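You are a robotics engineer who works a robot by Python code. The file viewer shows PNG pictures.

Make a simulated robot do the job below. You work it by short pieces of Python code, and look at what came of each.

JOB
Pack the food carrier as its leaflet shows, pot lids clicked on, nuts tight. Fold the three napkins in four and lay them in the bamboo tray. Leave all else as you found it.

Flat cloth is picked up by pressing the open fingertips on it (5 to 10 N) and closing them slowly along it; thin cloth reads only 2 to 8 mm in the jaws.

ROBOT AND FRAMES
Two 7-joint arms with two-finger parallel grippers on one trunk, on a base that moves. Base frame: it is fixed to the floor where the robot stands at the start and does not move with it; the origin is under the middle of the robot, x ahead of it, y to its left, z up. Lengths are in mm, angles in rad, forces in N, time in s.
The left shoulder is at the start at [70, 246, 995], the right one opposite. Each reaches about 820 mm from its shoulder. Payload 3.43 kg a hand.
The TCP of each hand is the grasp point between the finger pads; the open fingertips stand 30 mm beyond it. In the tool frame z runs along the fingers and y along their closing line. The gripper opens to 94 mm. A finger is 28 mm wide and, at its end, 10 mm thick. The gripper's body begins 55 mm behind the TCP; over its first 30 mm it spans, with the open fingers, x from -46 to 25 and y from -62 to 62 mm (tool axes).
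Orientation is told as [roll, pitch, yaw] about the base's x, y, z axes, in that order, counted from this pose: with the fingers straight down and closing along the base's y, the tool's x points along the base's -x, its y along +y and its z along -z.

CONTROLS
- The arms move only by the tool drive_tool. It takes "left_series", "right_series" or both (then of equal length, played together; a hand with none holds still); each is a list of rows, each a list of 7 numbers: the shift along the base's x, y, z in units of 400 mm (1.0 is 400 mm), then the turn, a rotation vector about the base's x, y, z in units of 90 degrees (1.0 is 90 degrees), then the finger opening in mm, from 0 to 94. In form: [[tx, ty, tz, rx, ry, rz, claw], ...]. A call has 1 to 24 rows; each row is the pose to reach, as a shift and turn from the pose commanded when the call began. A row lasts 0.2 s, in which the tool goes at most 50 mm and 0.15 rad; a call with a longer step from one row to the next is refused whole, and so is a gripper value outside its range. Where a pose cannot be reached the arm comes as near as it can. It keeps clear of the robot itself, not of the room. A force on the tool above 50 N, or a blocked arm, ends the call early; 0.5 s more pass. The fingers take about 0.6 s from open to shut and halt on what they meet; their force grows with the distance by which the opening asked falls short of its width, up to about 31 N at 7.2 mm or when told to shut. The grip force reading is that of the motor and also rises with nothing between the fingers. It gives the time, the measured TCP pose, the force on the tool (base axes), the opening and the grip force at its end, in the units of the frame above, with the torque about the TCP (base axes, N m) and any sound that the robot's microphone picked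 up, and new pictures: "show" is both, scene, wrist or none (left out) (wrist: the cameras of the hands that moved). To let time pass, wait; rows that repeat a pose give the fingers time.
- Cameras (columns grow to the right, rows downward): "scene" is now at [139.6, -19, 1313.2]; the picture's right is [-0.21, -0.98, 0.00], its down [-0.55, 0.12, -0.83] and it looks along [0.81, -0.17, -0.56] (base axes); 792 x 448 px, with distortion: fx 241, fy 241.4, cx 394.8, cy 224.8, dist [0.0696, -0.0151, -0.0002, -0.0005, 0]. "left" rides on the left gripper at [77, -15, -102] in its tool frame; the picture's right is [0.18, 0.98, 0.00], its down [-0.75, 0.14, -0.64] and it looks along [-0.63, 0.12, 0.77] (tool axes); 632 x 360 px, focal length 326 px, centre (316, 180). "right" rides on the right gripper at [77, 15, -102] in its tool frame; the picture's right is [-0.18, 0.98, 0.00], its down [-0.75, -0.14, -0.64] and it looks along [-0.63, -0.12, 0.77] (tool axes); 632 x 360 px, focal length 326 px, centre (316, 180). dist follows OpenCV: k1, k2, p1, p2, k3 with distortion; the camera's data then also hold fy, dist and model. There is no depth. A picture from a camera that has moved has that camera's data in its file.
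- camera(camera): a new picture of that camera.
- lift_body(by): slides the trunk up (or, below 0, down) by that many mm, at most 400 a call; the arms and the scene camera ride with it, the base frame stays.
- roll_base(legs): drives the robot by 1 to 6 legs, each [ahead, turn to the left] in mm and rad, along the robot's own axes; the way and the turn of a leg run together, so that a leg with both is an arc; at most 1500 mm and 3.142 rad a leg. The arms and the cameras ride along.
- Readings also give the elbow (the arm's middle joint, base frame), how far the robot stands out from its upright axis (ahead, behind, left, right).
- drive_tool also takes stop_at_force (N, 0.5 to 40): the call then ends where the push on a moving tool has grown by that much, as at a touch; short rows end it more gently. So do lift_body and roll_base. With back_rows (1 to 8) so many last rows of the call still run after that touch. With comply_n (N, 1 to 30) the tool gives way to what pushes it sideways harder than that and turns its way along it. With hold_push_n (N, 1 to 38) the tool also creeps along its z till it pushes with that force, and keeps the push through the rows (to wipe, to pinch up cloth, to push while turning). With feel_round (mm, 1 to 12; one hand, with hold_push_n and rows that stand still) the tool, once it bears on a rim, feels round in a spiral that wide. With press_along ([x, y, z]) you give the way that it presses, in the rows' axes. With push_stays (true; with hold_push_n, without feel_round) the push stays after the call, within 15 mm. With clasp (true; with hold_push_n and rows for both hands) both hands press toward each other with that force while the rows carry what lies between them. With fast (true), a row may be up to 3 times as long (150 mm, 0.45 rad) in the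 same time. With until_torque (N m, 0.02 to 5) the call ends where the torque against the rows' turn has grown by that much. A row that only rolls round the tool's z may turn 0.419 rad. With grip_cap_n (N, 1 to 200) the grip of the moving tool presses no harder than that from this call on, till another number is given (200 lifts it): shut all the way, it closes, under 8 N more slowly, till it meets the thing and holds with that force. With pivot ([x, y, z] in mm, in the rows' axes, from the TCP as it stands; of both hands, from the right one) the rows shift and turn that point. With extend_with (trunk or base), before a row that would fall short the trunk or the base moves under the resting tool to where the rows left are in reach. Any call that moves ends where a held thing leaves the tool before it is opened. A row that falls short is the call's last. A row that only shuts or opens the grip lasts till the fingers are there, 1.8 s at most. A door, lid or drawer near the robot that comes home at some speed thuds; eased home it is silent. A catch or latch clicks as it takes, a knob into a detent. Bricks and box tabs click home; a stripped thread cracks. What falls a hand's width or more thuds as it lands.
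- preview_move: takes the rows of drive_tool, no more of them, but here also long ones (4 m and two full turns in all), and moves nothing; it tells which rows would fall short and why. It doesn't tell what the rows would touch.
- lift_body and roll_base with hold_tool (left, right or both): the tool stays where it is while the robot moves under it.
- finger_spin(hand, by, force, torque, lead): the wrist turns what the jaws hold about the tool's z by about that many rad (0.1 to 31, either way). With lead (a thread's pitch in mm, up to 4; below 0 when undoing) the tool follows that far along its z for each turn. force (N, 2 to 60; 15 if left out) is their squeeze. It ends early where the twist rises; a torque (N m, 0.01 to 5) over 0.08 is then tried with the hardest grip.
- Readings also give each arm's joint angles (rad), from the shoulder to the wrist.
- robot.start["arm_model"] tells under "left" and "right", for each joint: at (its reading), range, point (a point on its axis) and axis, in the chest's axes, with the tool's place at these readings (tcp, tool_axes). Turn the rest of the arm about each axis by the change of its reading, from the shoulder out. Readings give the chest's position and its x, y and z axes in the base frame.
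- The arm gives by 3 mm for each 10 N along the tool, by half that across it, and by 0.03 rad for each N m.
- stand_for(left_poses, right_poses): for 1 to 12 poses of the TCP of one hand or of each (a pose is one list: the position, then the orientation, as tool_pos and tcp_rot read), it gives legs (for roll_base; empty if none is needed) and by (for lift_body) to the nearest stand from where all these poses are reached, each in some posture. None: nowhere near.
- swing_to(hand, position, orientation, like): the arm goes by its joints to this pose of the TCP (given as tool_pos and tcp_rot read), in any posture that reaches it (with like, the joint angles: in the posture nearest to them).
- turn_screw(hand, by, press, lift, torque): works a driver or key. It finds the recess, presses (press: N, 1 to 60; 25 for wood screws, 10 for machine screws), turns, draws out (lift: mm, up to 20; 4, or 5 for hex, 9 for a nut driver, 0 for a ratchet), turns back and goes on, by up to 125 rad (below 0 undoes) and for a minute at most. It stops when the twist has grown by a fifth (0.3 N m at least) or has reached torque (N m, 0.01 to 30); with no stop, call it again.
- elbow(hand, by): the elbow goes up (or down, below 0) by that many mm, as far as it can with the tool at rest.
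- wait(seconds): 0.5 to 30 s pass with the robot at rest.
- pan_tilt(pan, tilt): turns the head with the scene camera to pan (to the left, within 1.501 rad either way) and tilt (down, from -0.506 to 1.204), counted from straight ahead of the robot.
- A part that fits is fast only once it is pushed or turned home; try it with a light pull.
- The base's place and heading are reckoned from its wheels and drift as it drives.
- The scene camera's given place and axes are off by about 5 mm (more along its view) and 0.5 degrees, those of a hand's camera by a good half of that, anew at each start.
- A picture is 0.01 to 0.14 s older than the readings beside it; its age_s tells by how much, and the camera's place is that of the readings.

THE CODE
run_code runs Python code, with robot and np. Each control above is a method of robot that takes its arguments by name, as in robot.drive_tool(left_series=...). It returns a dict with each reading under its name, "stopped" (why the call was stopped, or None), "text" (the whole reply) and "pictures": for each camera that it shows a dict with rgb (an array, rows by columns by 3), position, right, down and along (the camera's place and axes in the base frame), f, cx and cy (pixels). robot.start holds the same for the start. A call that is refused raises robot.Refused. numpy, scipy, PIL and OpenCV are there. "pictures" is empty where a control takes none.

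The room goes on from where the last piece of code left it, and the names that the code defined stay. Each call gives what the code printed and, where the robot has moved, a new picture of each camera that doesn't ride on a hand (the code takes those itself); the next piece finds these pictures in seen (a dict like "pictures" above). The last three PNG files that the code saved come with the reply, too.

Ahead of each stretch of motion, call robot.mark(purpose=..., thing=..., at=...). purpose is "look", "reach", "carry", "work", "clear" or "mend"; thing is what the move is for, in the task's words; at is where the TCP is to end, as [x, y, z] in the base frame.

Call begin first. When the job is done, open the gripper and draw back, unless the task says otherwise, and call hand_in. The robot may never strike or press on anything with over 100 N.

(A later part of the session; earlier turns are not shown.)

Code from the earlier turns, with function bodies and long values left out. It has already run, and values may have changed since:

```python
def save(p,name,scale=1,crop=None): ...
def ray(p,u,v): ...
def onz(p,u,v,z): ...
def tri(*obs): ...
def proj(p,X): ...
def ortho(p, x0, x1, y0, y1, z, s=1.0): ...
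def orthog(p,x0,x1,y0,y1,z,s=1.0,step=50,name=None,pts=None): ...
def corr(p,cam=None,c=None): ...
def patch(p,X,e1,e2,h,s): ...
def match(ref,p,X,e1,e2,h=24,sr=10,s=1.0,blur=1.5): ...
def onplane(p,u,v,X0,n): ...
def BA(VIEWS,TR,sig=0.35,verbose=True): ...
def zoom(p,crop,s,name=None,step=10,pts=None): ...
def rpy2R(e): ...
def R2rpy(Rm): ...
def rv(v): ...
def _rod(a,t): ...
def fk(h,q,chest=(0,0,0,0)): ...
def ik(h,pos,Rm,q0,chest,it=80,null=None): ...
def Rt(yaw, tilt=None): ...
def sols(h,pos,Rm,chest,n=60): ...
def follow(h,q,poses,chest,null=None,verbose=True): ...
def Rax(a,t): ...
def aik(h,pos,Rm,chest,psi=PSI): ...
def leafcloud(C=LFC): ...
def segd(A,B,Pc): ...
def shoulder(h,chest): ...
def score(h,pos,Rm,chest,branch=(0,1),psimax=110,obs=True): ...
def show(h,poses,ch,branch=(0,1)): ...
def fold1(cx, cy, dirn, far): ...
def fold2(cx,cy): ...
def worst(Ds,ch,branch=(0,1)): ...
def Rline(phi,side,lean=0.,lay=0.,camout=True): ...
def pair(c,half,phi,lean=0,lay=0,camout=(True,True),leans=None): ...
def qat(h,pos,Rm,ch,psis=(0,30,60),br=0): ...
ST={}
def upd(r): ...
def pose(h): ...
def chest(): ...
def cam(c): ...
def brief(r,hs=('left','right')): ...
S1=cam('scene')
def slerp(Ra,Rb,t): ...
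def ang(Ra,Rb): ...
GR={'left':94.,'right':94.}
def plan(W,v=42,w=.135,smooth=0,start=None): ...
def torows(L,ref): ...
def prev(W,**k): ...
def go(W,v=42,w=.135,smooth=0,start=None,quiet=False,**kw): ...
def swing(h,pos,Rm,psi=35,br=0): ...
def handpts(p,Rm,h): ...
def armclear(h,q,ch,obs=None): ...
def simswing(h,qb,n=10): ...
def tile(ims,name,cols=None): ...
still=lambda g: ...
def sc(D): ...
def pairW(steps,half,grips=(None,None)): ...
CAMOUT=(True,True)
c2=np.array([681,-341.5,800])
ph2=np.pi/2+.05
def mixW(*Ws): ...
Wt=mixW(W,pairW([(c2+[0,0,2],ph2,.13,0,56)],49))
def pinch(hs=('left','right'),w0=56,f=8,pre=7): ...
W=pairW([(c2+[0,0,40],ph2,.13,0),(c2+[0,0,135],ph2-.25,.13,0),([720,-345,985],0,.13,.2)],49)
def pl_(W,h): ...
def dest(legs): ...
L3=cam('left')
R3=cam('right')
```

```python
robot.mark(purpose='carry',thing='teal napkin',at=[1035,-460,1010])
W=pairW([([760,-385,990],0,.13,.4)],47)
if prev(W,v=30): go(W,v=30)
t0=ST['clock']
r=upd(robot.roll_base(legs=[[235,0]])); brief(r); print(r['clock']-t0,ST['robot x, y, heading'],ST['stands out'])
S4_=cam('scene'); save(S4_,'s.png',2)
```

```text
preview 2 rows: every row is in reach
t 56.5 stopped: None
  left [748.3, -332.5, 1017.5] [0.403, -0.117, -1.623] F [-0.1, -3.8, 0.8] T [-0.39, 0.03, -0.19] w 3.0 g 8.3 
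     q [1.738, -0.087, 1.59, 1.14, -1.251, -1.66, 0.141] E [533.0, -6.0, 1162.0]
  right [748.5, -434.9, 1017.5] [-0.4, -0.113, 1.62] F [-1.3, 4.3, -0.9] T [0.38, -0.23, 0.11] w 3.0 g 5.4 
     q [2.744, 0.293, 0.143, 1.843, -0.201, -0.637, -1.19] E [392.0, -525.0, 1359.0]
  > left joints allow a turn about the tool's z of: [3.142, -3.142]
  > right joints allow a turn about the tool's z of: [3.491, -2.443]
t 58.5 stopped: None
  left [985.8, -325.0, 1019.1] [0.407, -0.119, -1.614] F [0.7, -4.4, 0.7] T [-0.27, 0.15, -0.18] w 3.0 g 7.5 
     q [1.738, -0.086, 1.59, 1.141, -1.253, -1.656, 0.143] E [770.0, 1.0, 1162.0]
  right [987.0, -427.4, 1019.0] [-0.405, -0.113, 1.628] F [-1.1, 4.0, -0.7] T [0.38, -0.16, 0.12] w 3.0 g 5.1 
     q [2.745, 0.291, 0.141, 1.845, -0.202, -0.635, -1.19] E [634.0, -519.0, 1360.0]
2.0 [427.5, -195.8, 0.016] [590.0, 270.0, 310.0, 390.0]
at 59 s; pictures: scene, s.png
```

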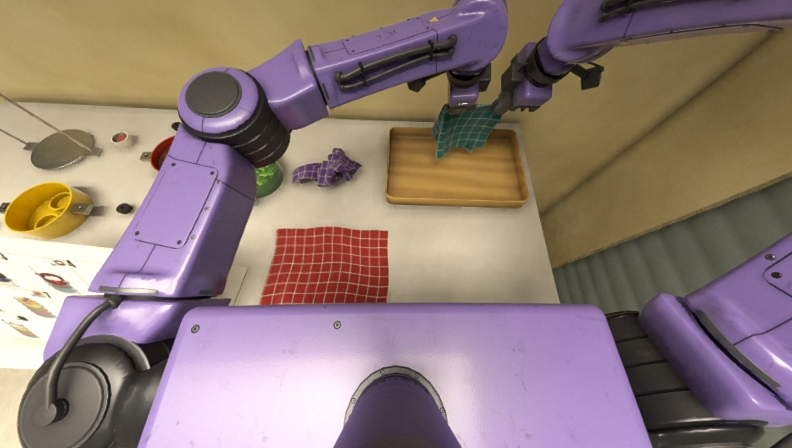

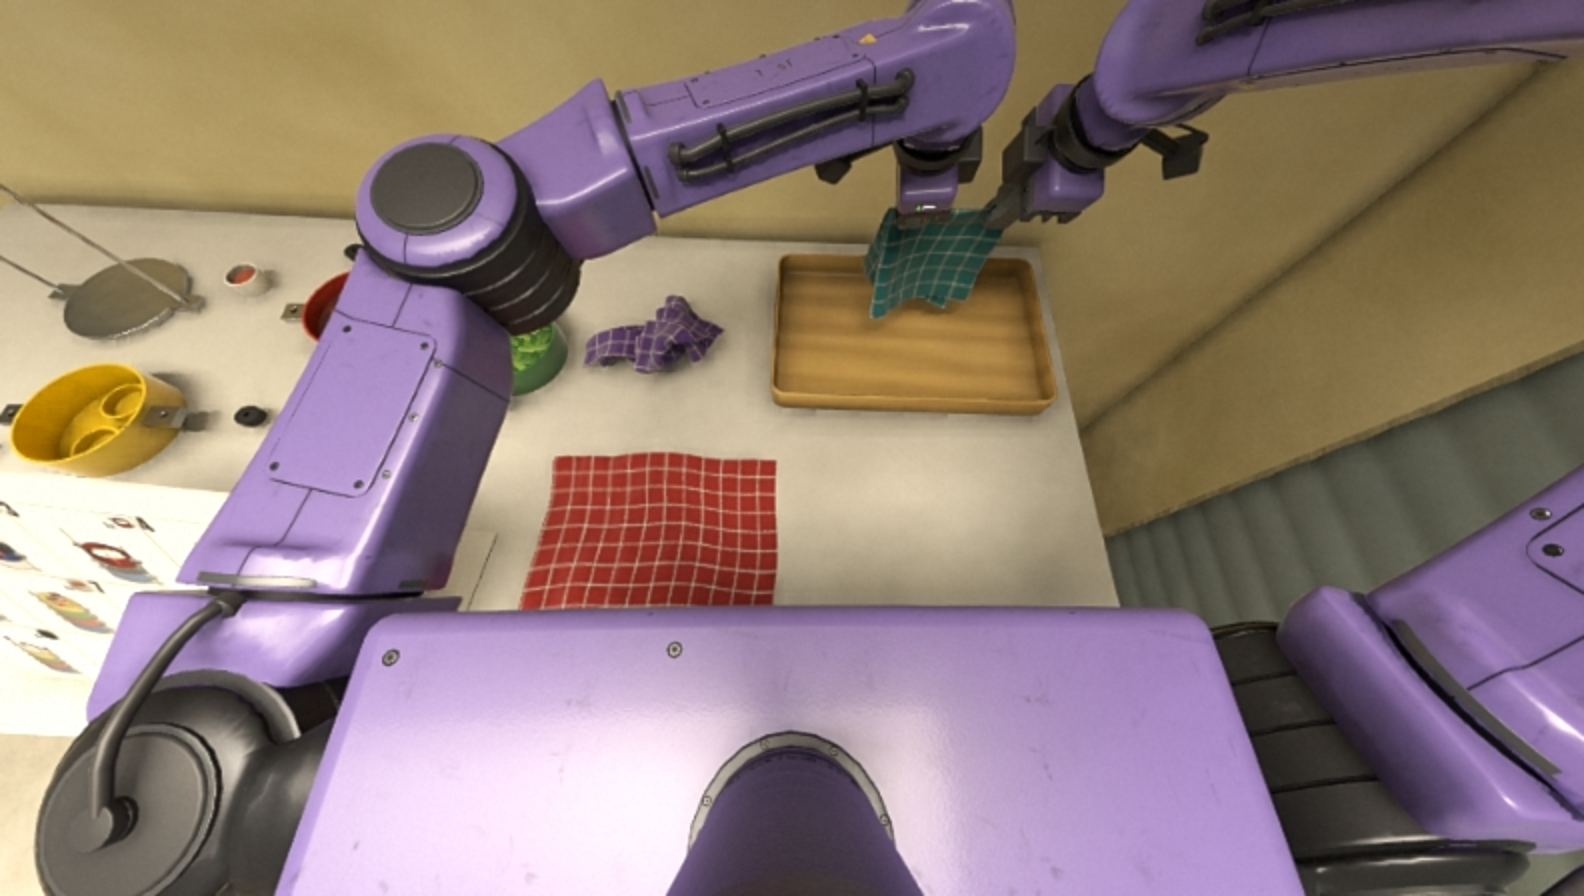

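```python
L3=cam('left');R3=cam('right'); tile([zoom(L3,(200,0,440,200),3,step=20),zoom(R3,(200,0,440,200),3,step=20)],'a.png')
zoom(S4_,(380,80,540,220),7,'b.png',20)
for u,v in [(389,128),(520,130),(386,197),(528,201)]: print(onz(S4_,u,v,842))
print(tri((S4_,386,197),(S1,387,158)),tri((S4_,528,201),(S1,491,160)))
```

```text
[1094.5  -169.69  842.  ]
[1088.29 -559.32  842.  ]
[ 855.13 -167.29  842.  ]
[ 847.82 -536.07  842.  ]
(array([ 843.96, -168.78,  860.96]), [0.6, 0.6]) (array([ 843.7 , -531.9 ,  850.39]), [0.9, 0.9])
at 60 s; pictures: a.png, b.png
```

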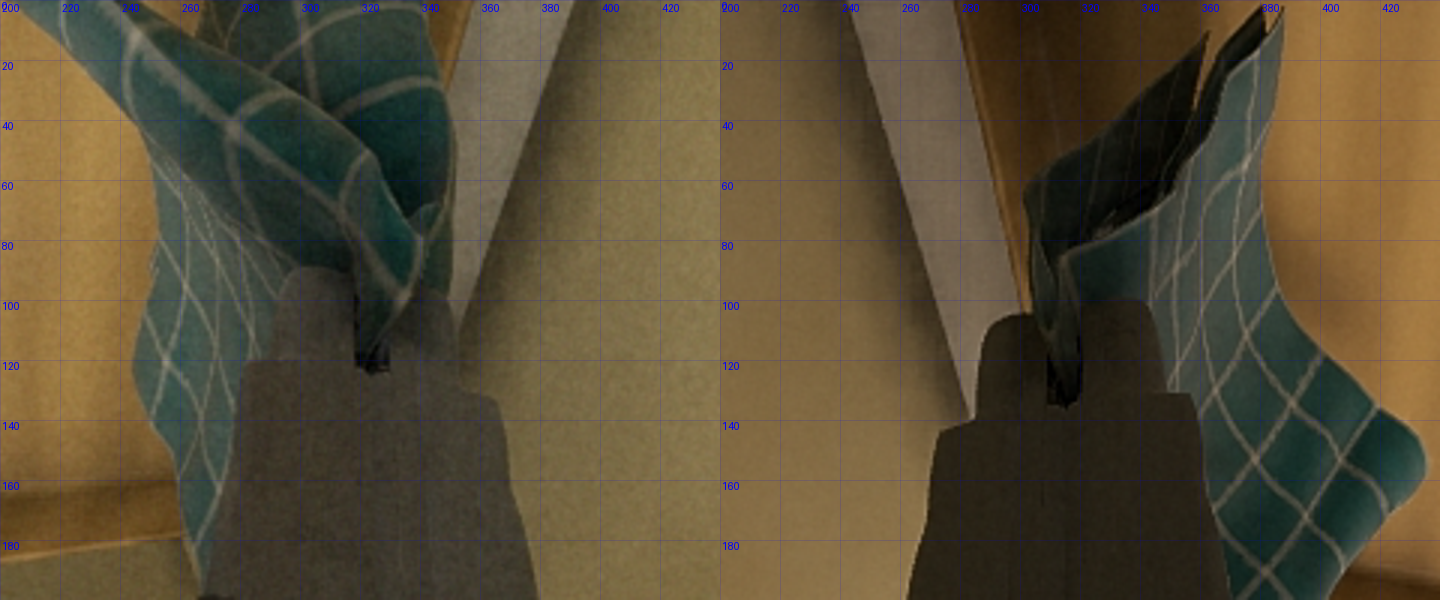

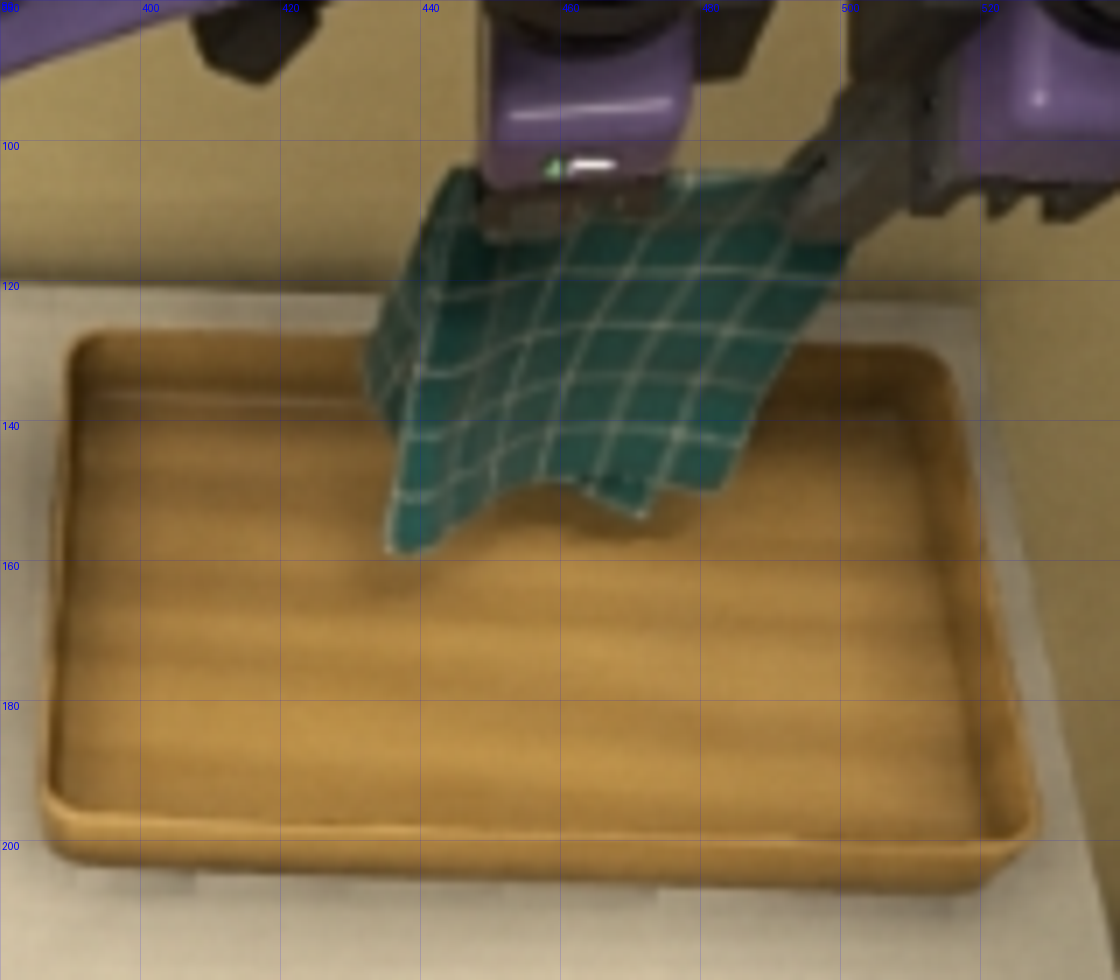

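```python
robot.mark(purpose='carry',thing='teal napkin',at=[910,-480,848])
W=pairW([([1050,-420,985],0,.13,.7),([1070,-430,945],0,.13,.8)],46)
W2=pairW([([1045,-430,915],0,.13,.8),([960,-430,845],0,.13,.6),([925,-430,826],0,.13,.5)],46)
if prev(mixW(W,W2),v=30): go(W,v=30)
L3=cam('left');R3=cam('right'); tile([zoom(L3,(100,0,500,200),2,step=50),zoom(R3,(100,0,500,200),2,step=50)],'a.png')
zoom(cam('scene'),(380,80,540,220),6,'b.png',20)
```

```text
preview 13 rows: every row is in reach
t 61.9 stopped: None
  left [1050.4, -380.8, 964.0] [0.803, -0.091, -1.663] F [1.5, 2.1, 1.6] T [-0.21, 0.28, -0.31] w 2.9 g 7.2 
     q [1.656, -0.316, 1.368, 0.883, -1.768, -1.253, 0.131] E [756.0, -63.0, 1131.0]
  right [1050.9, -480.9, 964.0] [-0.803, -0.091, 1.665] F [-2.7, -2.4, -2.2] T [0.34, -0.41, 0.24] w 3.0 g 5.0 
     q [2.562, 0.34, 0.012, 1.855, -0.508, 0.084, -1.424] E [674.0, -536.0, 1326.0]
  > left joints allow a turn about the tool's z of: [3.142, -2.967]
  > right joints allow a turn about the tool's z of: [6.283, -2.618]
at 63 s; pictures: scene, a.png, b.png
```

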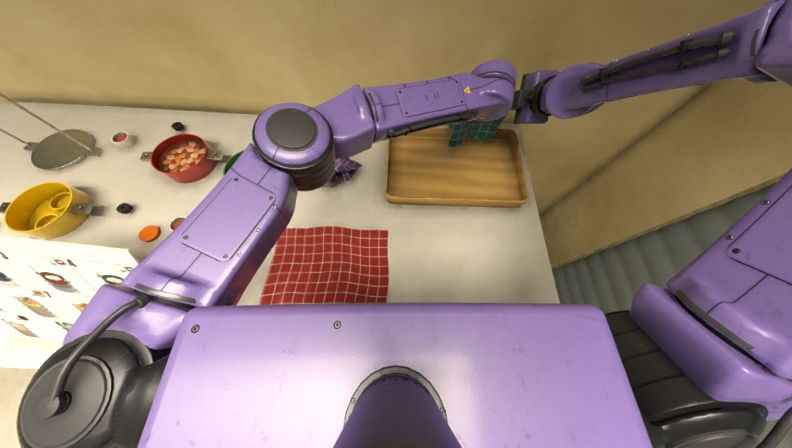

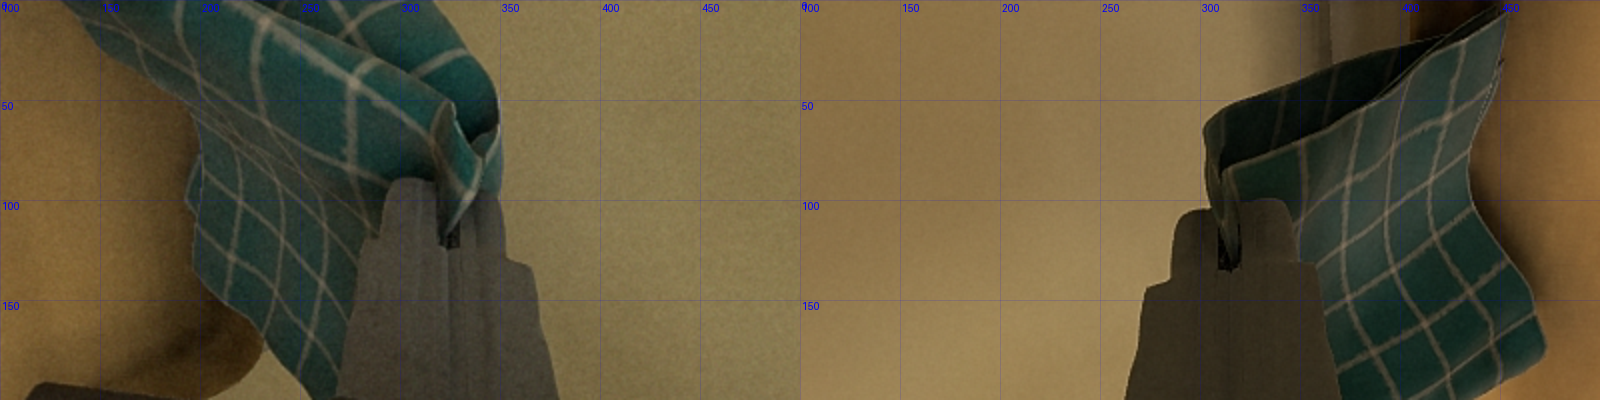

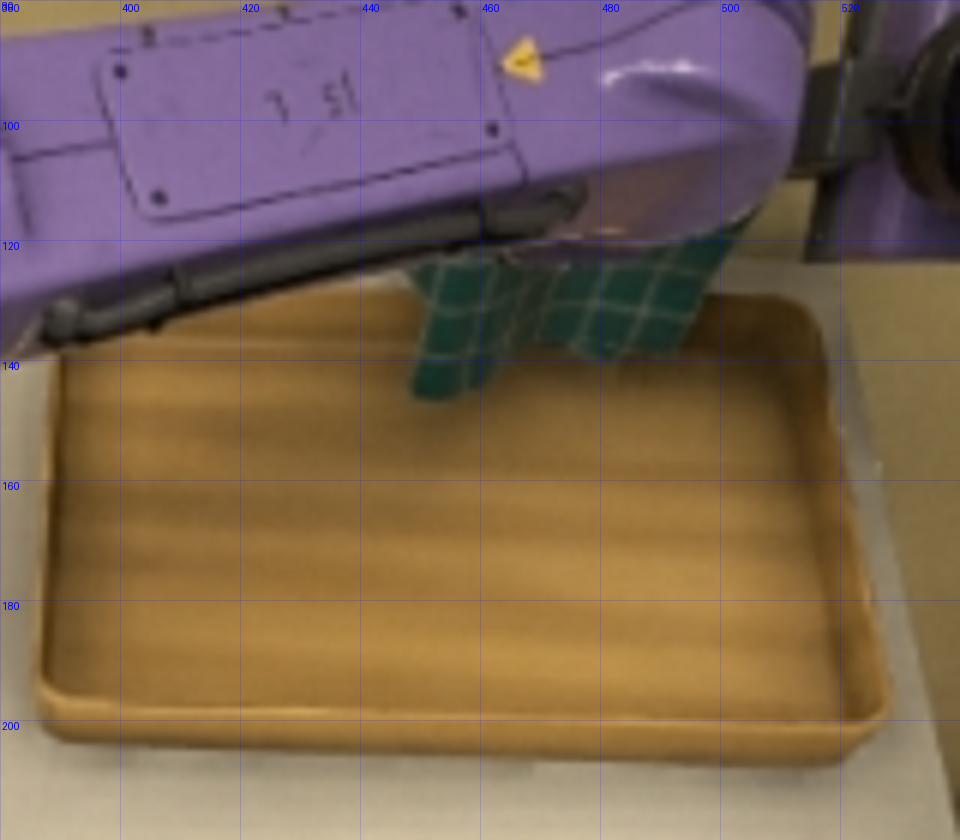

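```python
W=pairW([([1070,-430,922],0,.13,.8),([1030,-430,905],0,.13,.78),([958,-430,848],0,.13,.6),([925,-430,828],0,.13,.5)],46.5)
go(W,v=20)
L3=cam('left');R3=cam('right'); save(L3,'l.png',1.5); save(R3,'r.png',1.5)
zoom(cam('scene'),(380,80,560,240),6,'b.png',20)
```

```text
t 65.6 stopped: None
  left [911.1, -378.8, 854.2] [0.506, -0.113, -1.639] F [0.8, 0.7, 1.0] T [-0.22, 0.13, -0.17] w 3.0 g 7.1 
     q [1.541, -0.204, 1.321, 1.312, -1.66, -1.408, 0.454] E [767.0, -32.0, 1099.0]
  right [910.8, -479.3, 854.5] [-0.503, -0.113, 1.637] F [-1.1, -1.2, -0.8] T [0.35, -0.18, 0.16] w 3.0 g 4.9 
     q [2.538, 0.311, -0.101, 2.185, -0.522, 0.173, -1.45] E [680.0, -531.0, 1324.0]
  > left joints allow a turn about the tool's z of: [3.316, -2.618]
  > right joints allow a turn about the tool's z of: [6.283, -2.443]
at 66 s; pictures: scene, l.png, r.png, b.png
```

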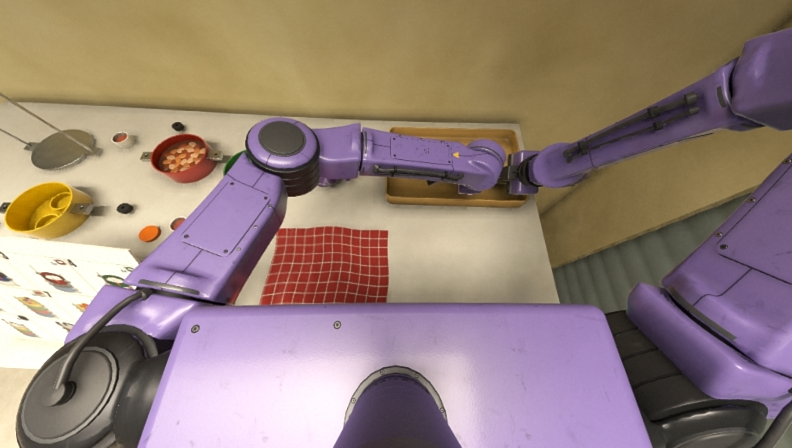

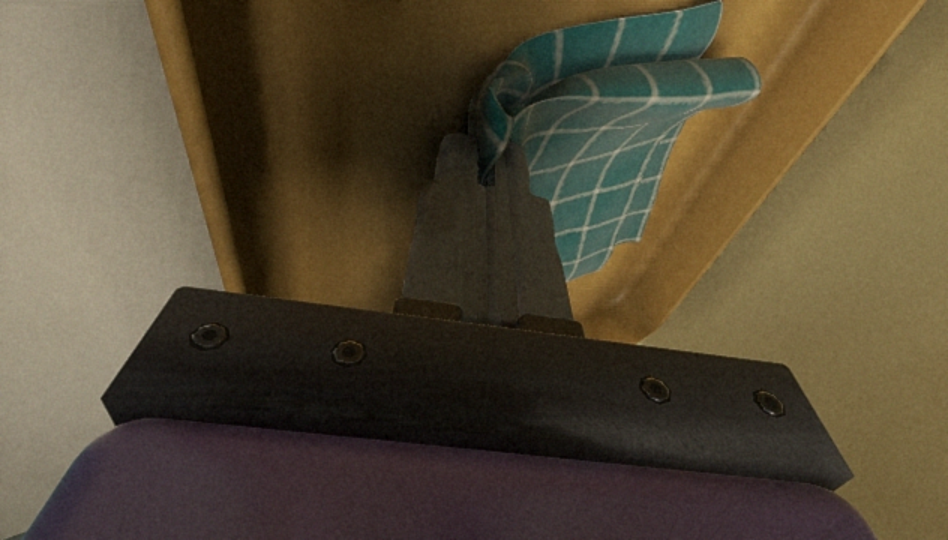

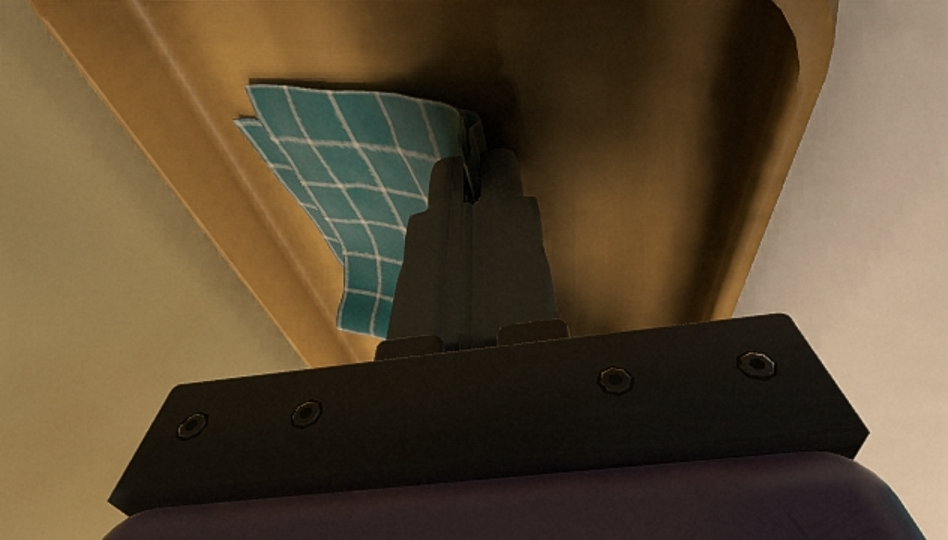

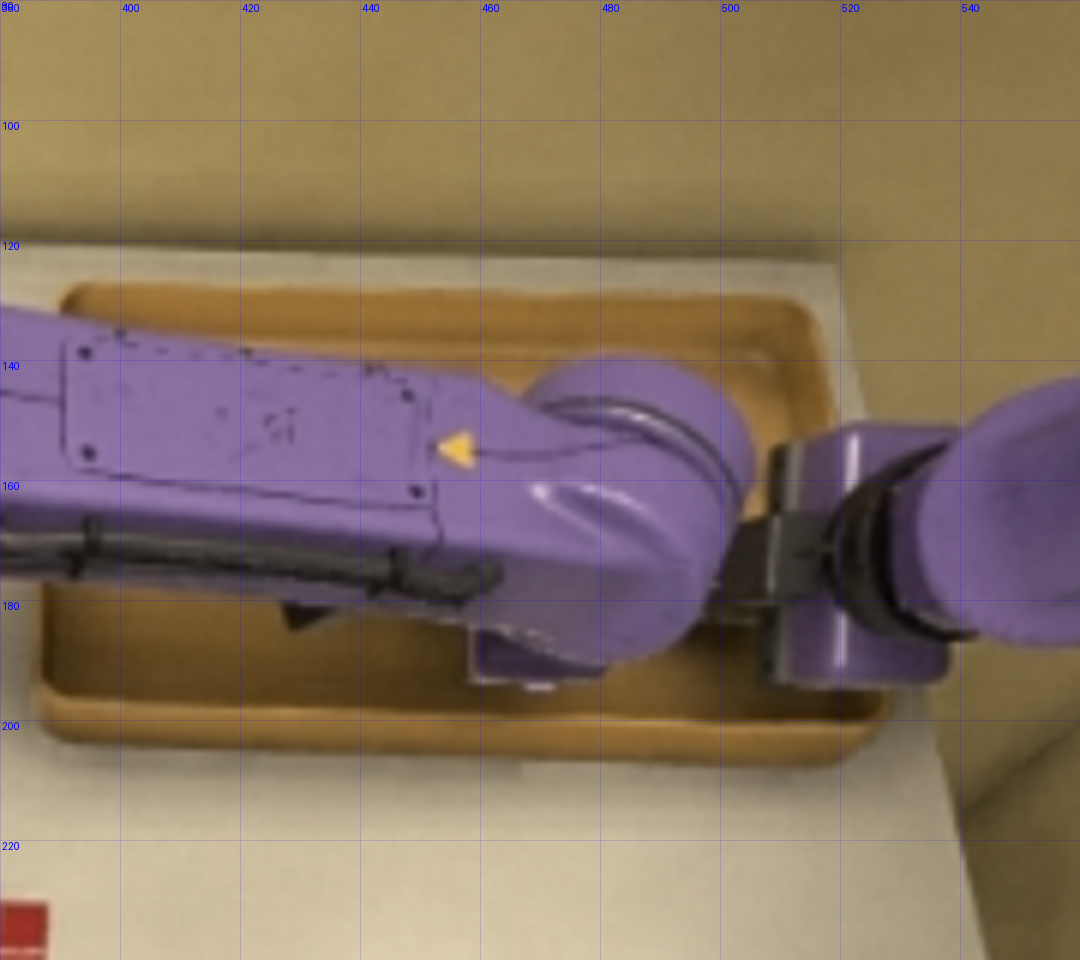

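```python
robot.mark(purpose='clear',thing='teal napkin',at=[890,-490,960])
W=pairW([([925,-430,828],0,.13,.5,22,2),([908,-430,842],0,.13,.45,26,2),([895,-430,885],0,.13,.3,40)],46.5)
W=mixW(W,pairW([([880,-420,940],0,.05,.1,56)],70))
go(W,v=25)
L3=cam('left');R3=cam('right'); save(L3,'l.png',1.5); save(R3,'r.png',1.5)
S3=cam('scene')
tile([orthog(p,840,1120,-570,-290,815,1.8,50) for p in (L3,R3,S3)],'a.png',3)
```

```text
t 68.1 stopped: None
  left [877.1, -349.1, 970.2] [0.098, -0.052, -1.571] F [0.5, 0.2, -0.1] T [-0.04, 0.03, -0.01] w 56.0 g 0.0 
     q [1.702, -0.143, 1.555, 1.267, -0.951, -1.824, 0.396] E [769.0, -15.0, 1153.0]
  right [876.5, -491.9, 970.1] [-0.101, -0.049, 1.571] F [-0.2, -0.3, -0.4] T [0.05, -0.02, -0.01] w 56.2 g 0.0 
     q [2.875, 0.342, -0.049, 2.091, -0.192, -0.81, -1.19] E [600.0, -539.0, 1372.0]
  > left joints allow a turn about the tool's z of: [3.665, -2.967]
  > right joints allow a turn about the tool's z of: [3.142, -2.618]
at 68 s; pictures: scene, l.png, r.png, a.png
```

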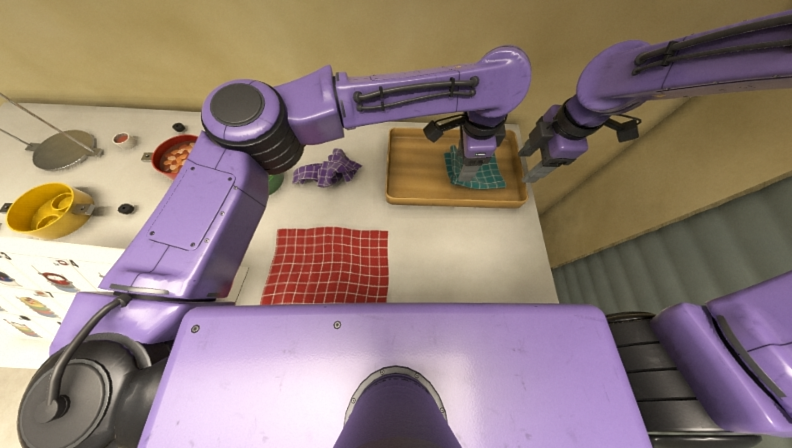

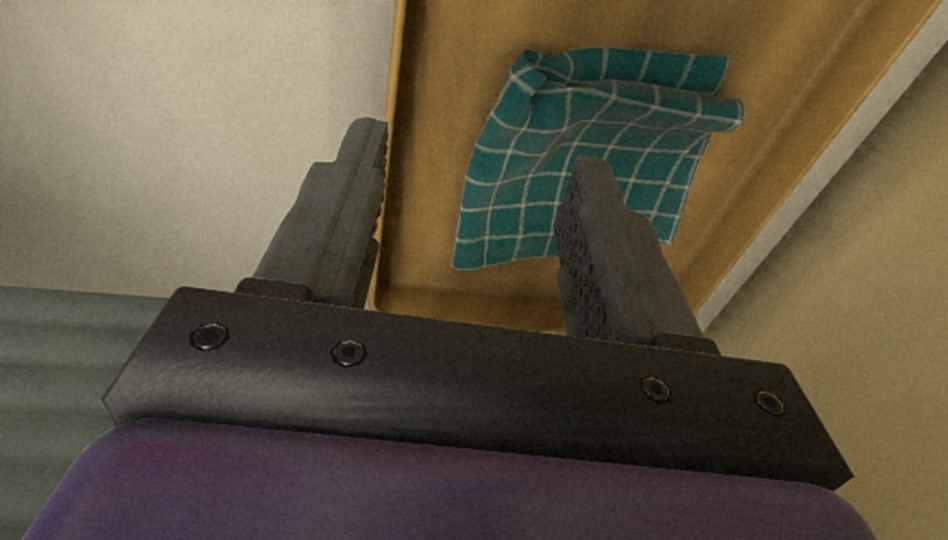

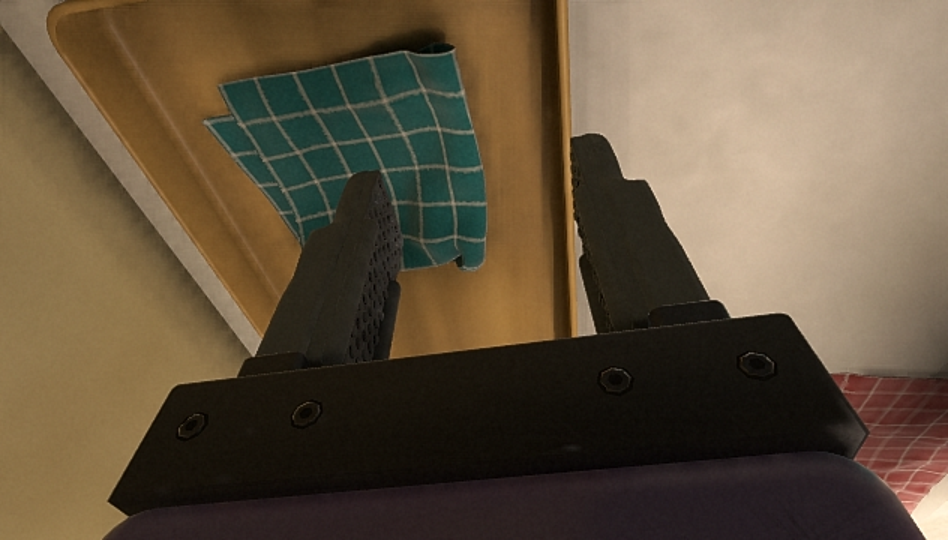

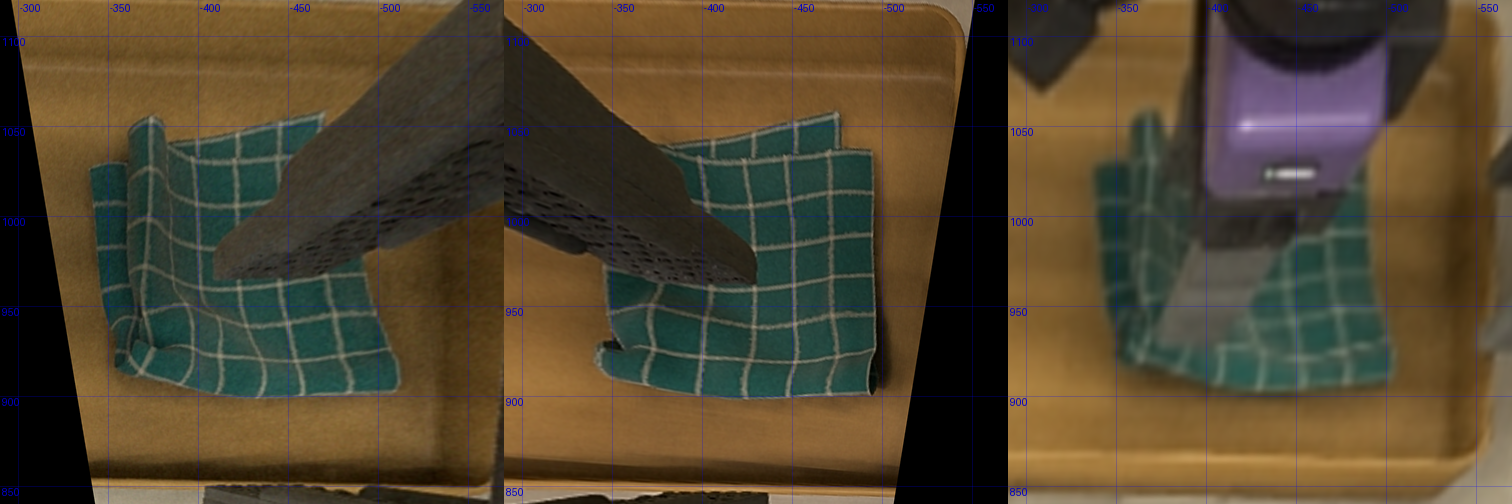

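```python
robot.mark(purpose='reach',thing='red napkin',at=[630,-155,900])
r=upd(robot.roll_base(legs=[[-235,0]])); brief(r); print(ST['robot x, y, heading'],chest())
S5=cam('scene'); orthog(S5,440,840,-240,240,802,2.5,50,'a.png')
```

```text
t 70.0 stopped: None
  left [641.6, -353.7, 969.3] [0.096, -0.051, -1.569] F [-0.1, 0.2, -0.1] T [-0.06, -0.03, 0.01] w 56.0 g 0.1 
     q [1.702, -0.143, 1.555, 1.267, -0.951, -1.824, 0.398] E [531.0, -21.0, 1153.1]
  right [641.4, -496.7, 968.9] [-0.099, -0.049, 1.573] F [-0.2, -0.4, -0.1] T [0.07, -0.05, 0.02] w 56.2 g 0.0 
     q [2.873, 0.344, -0.047, 2.089, -0.194, -0.808, -1.192] E [363.0, -545.0, 1371.0]
[182.2, -200.5, 0.017] (187.2, -203.7, 1116.8, 0.021700933682339146)
at 70 s; pictures: scene, a.png
```

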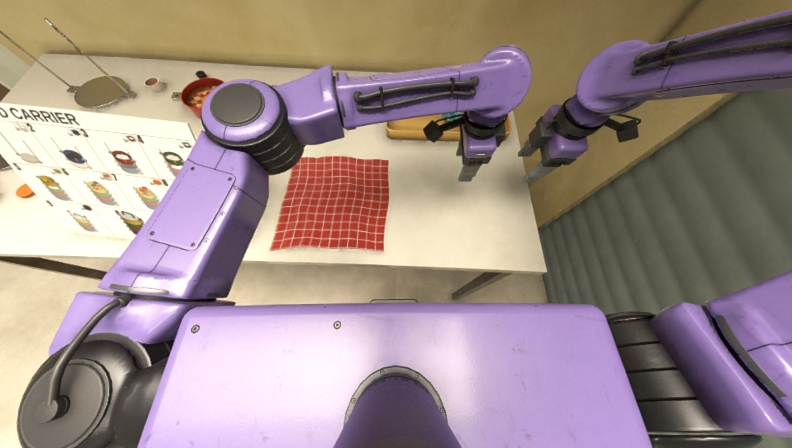

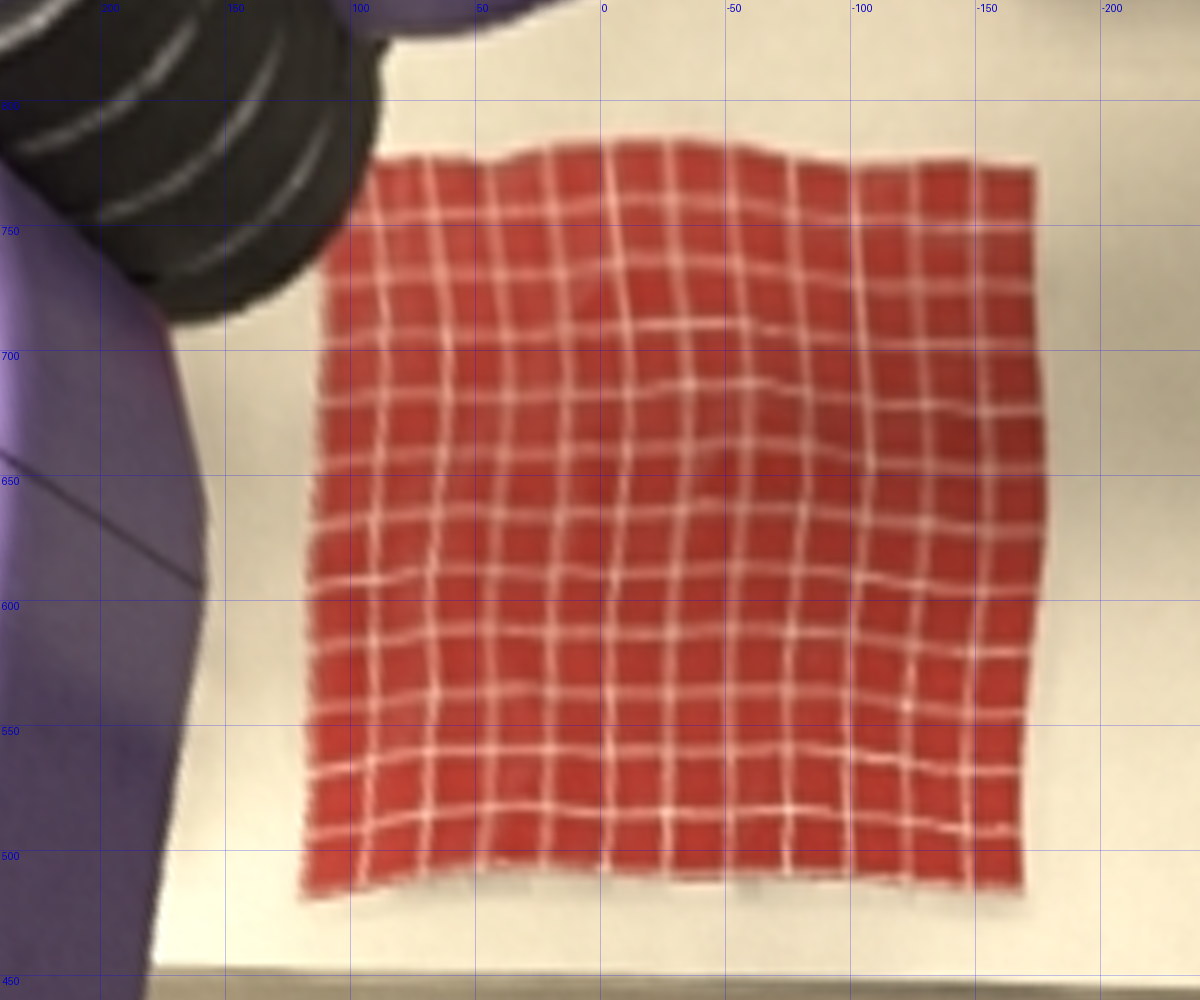

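```python
RL=Rline(0,1,-.13,0,False); RR=Rline(0,-1,0,0,True)
def tcp(tip,Rm): return np.array(tip,float)-30*Rm[:,2]
W={'left':[([640,-130,945],Rt(-.05),56),([635,-10,915],Rt(1.1),56),(tcp([632,40,875],RL),RL,56)],'right':[([635,-400,945],RR,56),([630,-240,915],RR,56),(tcp([627,-157,870],RR),RR,56)]}
Wt=mixW(W,{'left':[(tcp([632,91,802],RL),RL,56)],'right':[(tcp([627,-157,802],RR),RR,56)]})
if prev(Wt,smooth=1): go(W,smooth=1)
print(armclear('left',np.array(ST['left_joint angles']),chest()))
```

```text
preview 28 rows: every row is in reach
t 76.1 stopped: None
  left [630.5, 36.6, 905.7] [0.0, -0.128, 1.576] F [0.1, -1.0, 0.6] T [0.13, -0.02, 0.04] w 56.0 g 0.1 
     q [2.244, 0.792, 0.733, 2.025, -0.932, -1.436, 2.96] E [429.0, 240.0, 1236.0]
  right [625.1, -156.9, 900.7] [-0.005, 0.0, 1.567] F [0.1, -0.4, 0.2] T [0.07, 0.01, 0.0] w 56.2 g 0.0 
     q [2.421, -0.264, 0.63, 1.656, -0.099, -0.908, -0.422] E [458.0, -352.0, 1308.0]
  > left joints allow a turn about the tool's z of: [6.283, -1.222]
  > right joints allow a turn about the tool's z of: [0.0, -3.491]
(np.float64(80.97043570170058), np.float64(103.17642943375533), array([629.95,  36.07, 905.72]))
at 76 s; pictures: scene
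```

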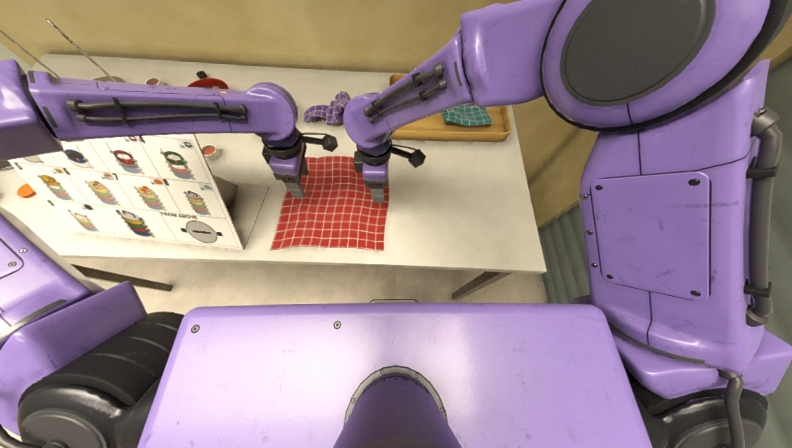

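```python
ch=chest()
def psi_of(h):
    p,Rm=pose(h); ps=np.arange(-120,121,1.); Q,E,W=aik(h,p,Rm,chest(),np.radians(ps)); return ps[np.linalg.norm(E-np.array(ST[h+'_elbow']),axis=1).argmin()]
print(psi_of('left'))
for ps in (0,15,30,45,60):
    q=qat('left',tcp([632,91,801],RL),RL,ch,(ps,))[0]; q0=qat('left',*pose('left'),ch,(ps,))[0]
    print(ps,q,armclear('left',q,ch)[:2],fk('left',q,ch)[2][3].round(0),'now elbow',fk('left',q0,ch)[2][3].round(0))
```

```text
59.0
0 [ 2.4   0.02 -0.02  1.97 -0.18 -0.51  1.93] (np.float64(62.047160609202535), np.float64(65.6999790574286)) [ 467.   55. 1311.] now elbow [ 419.   30. 1354.]
15 [ 2.39  0.25  0.11  1.97 -0.64 -0.64  2.33] (np.float64(53.710277723398605), np.float64(65.66764951912171)) [ 462.  117. 1303.] now elbow [ 423.   94. 1346.]
30 [ 2.35  0.48  0.24  1.97 -0.91 -0.83  2.59] (np.float64(43.218894885533686), np.float64(65.65160309629988)) [ 453.  175. 1280.] now elbow [ 427.  153. 1321.]
45 [ 2.26  0.69  0.42  1.97 -1.07 -1.06  2.75] (np.float64(33.27263204643761), np.float64(65.64429673611001)) [ 441.  224. 1243.] now elbow [ 429.  204. 1282.]
60 [ 2.09  0.89  0.66  1.97 -1.17 -1.31  2.86] (np.float64(24.45119765597103), np.float64(65.63926352970712)) [ 427.  262. 1194.] now elbow [ 429.  243. 1231.]
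at 76 s; pictures: none, as the robot has not moved
```

```python
robot.mark(purpose='reach',thing='red napkin',at=[632,88,832])
r=upd(robot.elbow(hand='left',by=100)); brief(r,['left'])
W={'left':[(tcp([632,90,835],RL),RL,56),(tcp([632,91,808],RL),RL,56,2)],'right':[(tcp([627,-157,835],RR),RR,56),(tcp([627,-157,807],RR),RR,56,2)]}
if prev(W):
    go(W,v=30)
    print(armclear('left',np.array(ST['left_joint angles']),chest()))
    robot.mark(purpose='work',thing='red napkin (first fold)',at=[632,88,831])
    pinch(f=7)
L3=cam('left');R3=cam('right'); tile([zoom(L3,(0,0,632,250),1.2,step=100),zoom(R3,(0,0,632,250),1.2,step=100)],'a.png')
```

```text
t 77.6 stopped: None
  left [630.2, 36.4, 905.8] [0.002, -0.128, 1.574] F [0.7, -1.0, 0.3] T [0.15, 0.1, 0.05] w 56.0 g 0.1 
     q [2.555, 0.318, 0.291, 2.025, -0.574, -0.927, 2.527] E [425.0, 130.0, 1332.0]
preview 4 rows: every row is in reach
t 79.2 stopped: None
  left [631.5, 87.2, 837.9] [0.004, -0.129, 1.572] F [-0.7, -0.5, 0.5] T [0.09, -0.1, 0.04] w 56.0 g 0.1 
     q [2.4, 0.365, 0.171, 1.981, -0.759, -0.747, 2.461] E [453.0, 147.0, 1297.0]
  right [626.7, -157.2, 837.6] [0.003, -0.002, 1.574] F [-0.4, -0.3, 0.6] T [0.04, -0.04, 0.0] w 56.2 g 0.0 
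     q [2.208, -0.236, 0.637, 1.609, -0.361, -0.84, -0.302] E [496.0, -359.0, 1262.0]
  > left joints allow a turn about the tool's z of: [5.934, -1.571]
  > right joints allow a turn about the tool's z of: [0.349, -3.316]
(np.float64(49.106596233527355), np.float64(62.72896169093132), array([631.39,  87.01, 838.04]))
t 84.2 stopped: None
  left [631.2, 87.6, 831.9] [-0.004, -0.126, 1.567] F [0.4, -1.7, 7.2] T [0.05, 0.09, 0.06] w 2.3 g 28.2 
     q [2.384, 0.356, 0.161, 1.979, -0.773, -0.714, 2.45] E [456.0, 145.0, 1295.0]
  right [626.3, -157.4, 831.8] [-0.002, -0.002, 1.576] F [0.6, 0.1, 7.0] T [-0.03, 0.05, 0.0] w 2.3 g 27.5 
     q [2.197, -0.248, 0.627, 1.604, -0.368, -0.824, -0.302] E [496.0, -355.0, 1259.0]
  > left joints allow a turn about the tool's z of: [5.934, -1.745]
  > right joints allow a turn about the tool's z of: [0.349, -3.316]
at 84 s; pictures: scene, a.png
```

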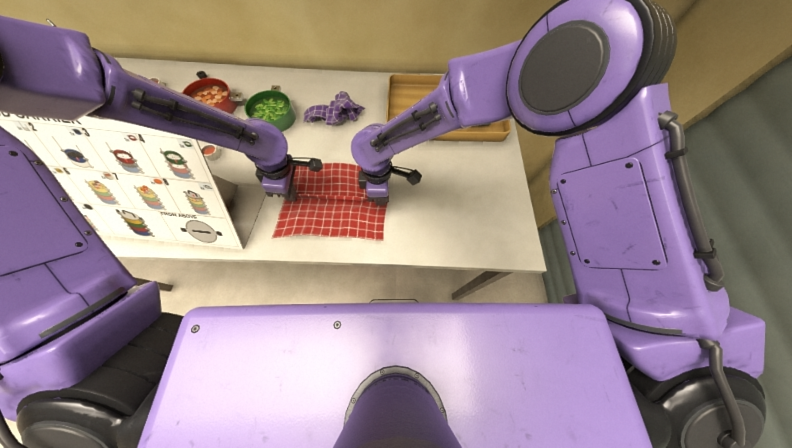

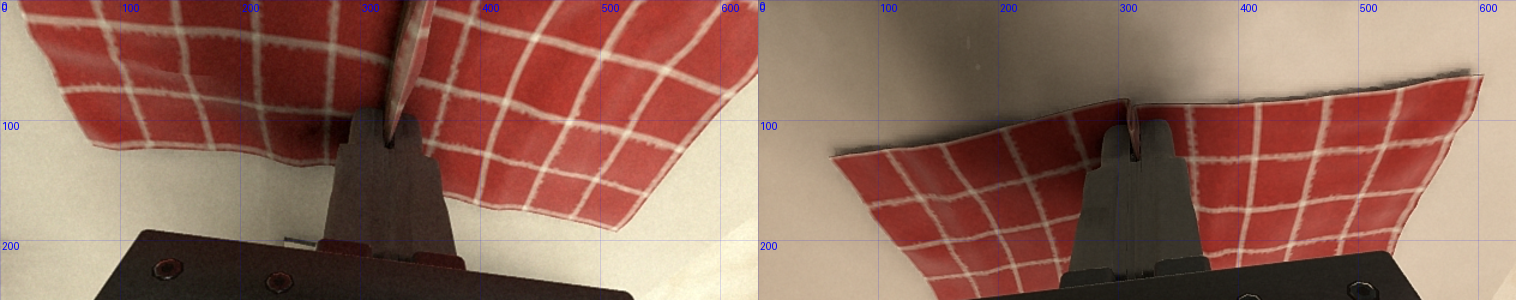

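```python
def pairW(steps,half):
    W={'left':[],'right':[]}
    for s in steps:
        c,ph,lean,lay=s[:4]; g=s[4] if len(s)>4 else None
        D=pair(c,half,ph,0,lay,camout=CAMOUT,leans=lean if isinstance(lean,tuple) else (lean,lean))
        for h in W:
            p,Rm=D[h][0]; W[h].append((p-30*Rm[:,2],Rm,g)+tuple(s[5:]))
    return W
def tip(h): p,Rm=pose(h); return p+30*Rm[:,2]
CAMOUT=(False,True); LN=(-.13,0)
pl,pr=tip('left'),tip('right'); half=np.linalg.norm(pl-pr)/2; c0=(pl+pr)/2; print(half,c0)
robot.mark(purpose='work',thing='red napkin (first fold)',at=[620,-290,840])
W1=pairW([(c0+[0,-3,30],-.02,LN,0),(c0+[25,-50,115],-.02,LN,0),([788,-165,945],0,LN,.1)],half+.5)
W2=pairW([([778,-165,920],0,LN,.15),([743,-165,895],0,LN,.25),([663,-165,828],0,LN,.42),([635,-165,815],0,LN,.48)],half+.5)
if prev(mixW(W1,W2),v=30,smooth=1):
    go(W1,v=32,smooth=1); go(W2,v=22,smooth=1)
    L3=cam('left');R3=cam('right'); tile([zoom(L3,(0,0,632,250),1.2,step=100),zoom(R3,(0,0,632,250),1.2,step=100)],'a.png')
```

```text
124.37957857225514 [628.85 -32.99 801.97]
preview 21 rows: left hand would fall short: row 19, 20, 21 (row 19: the arm would meet the robot's body; short by 24.0 mm and 0.035 rad; another posture of the arm reaches the last pose; with extend_with the robot looks for a place from which the rows are in reach)
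at 84 s; pictures: scene
```

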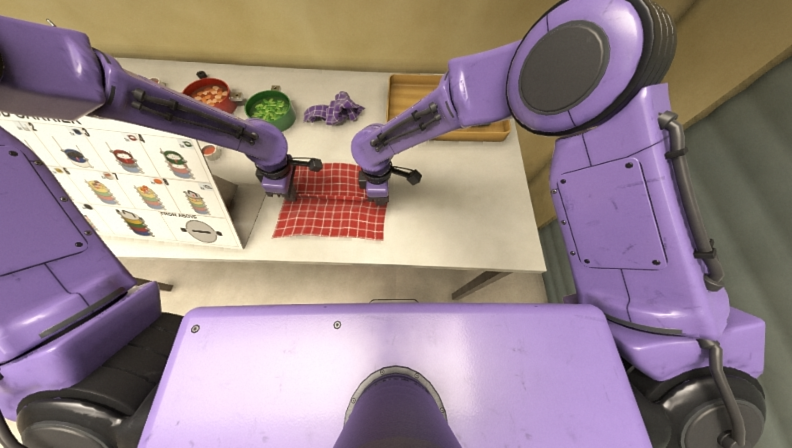

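```python
def layplan(cx,cy,ph,tilt,LN,half):
    f=np.array([np.cos(ph),np.sin(ph),0]); e=np.array([cx,cy,0.])
    z=lambda h:np.array([0,0,h])
    top=(e+f*153+z(945),ph,LN,.1)
    W2=pairW([(e+f*143+z(920),ph,LN,.15),(e+f*108+z(895),ph,LN,tilt*.5),(e+f*28+z(828),ph,LN,tilt*.87),(e+z(815),ph,LN,tilt)],half)
    W3=pairW([(e+z(816),ph,LN,tilt,20,2),(e-f*20+z(830),ph,LN,tilt*.87,24,2),(e-f*25+z(875),ph,LN,.15,40)],half)
    return top,W2,W3
for cx,cy,ph,tilt in [(640,-150,-.25,.48),(640,-120,-.3,.48),(650,-120,-.4,.45),(650,-100,-.4,.4)]:
    top,W2,W3=layplan(cx,cy,ph,tilt,LN,half+.5)
    W1=pairW([(c0+[0,-3,30],-.02,LN,0),(c0+[25,-50,115],ph*.4,LN,0),top],half+.5)
    print(cx,cy,ph,tilt)
    if prev(mixW(W1,W2,W3),v=30,smooth=0):
        robot.mark(purpose='work',thing='red napkin (first fold)',at=[cx-40,cy-120,840])
        go(W1,v=32,smooth=1); go(W2,v=22,smooth=1)
        L3=cam('left');R3=cam('right'); tile([zoom(L3,(0,0,632,250),1.2,step=100),zoom(R3,(0,0,632,250),1.2,step=100)],'a.png')
        break
```

```text
640 -150 -0.25 0.48
preview 28 rows: left hand would fall short: row 10, 11, 12, 13 (row 10: the arm would meet the robot's body; short by 3.0 mm and 0.0 rad; the last pose is in reach with the trunk moved by -100.0 mm; with extend_with the robot looks for a place from which the rows are in reach)
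640 -120 -0.3 0.48
preview 27 rows: every row is in reach
t 87.1 stopped: None
  left [819.1, -48.5, 972.3] [-0.096, -0.133, 1.286] F [0.2, -1.9, 0.4] T [0.0, 0.14, 0.05] w 2.3 g 28.5 
     q [2.171, 0.101, 0.562, 1.134, -0.342, -1.332, 2.189] E [503.0, 63.0, 1259.0]
  right [746.1, -283.0, 972.7] [-0.096, 0.002, 1.269] F [0.7, 1.4, -0.6] T [0.07, 0.03, 0.02] w 2.3 g 26.4 
     q [2.393, 0.04, 0.506, 1.484, -0.211, -1.141, -0.293] E [477.0, -441.0, 1311.0]
  > left joints allow a turn about the tool's z of: [5.585, -1.222]
  > right joints allow a turn about the tool's z of: [1.745, -3.316]
t 91.5 stopped: None
  left [663.5, -0.9, 841.1] [-0.482, -0.119, 1.328] F [0.2, -1.4, 1.4] T [-0.11, 0.2, -0.08] w 2.3 g 28.1 
     q [2.47, -0.182, 0.087, 2.178, -0.108, 0.246, 1.466] E [451.0, -7.0, 1321.0]
  right [590.6, -235.5, 840.7] [-0.482, -0.002, 1.271] F [-0.2, 0.8, -2.2] T [0.19, -0.21, 0.13] w 2.3 g 26.9 
     q [2.328, -0.143, 0.71, 2.119, -1.443, -0.902, 1.101] E [481.0, -383.0, 1295.0]
  > left joints allow a turn about the tool's z of: [0.698, -4.538]
  > right joints allow a turn about the tool's z of: [1.745, -4.014]
at 91 s; pictures: scene, a.png
```

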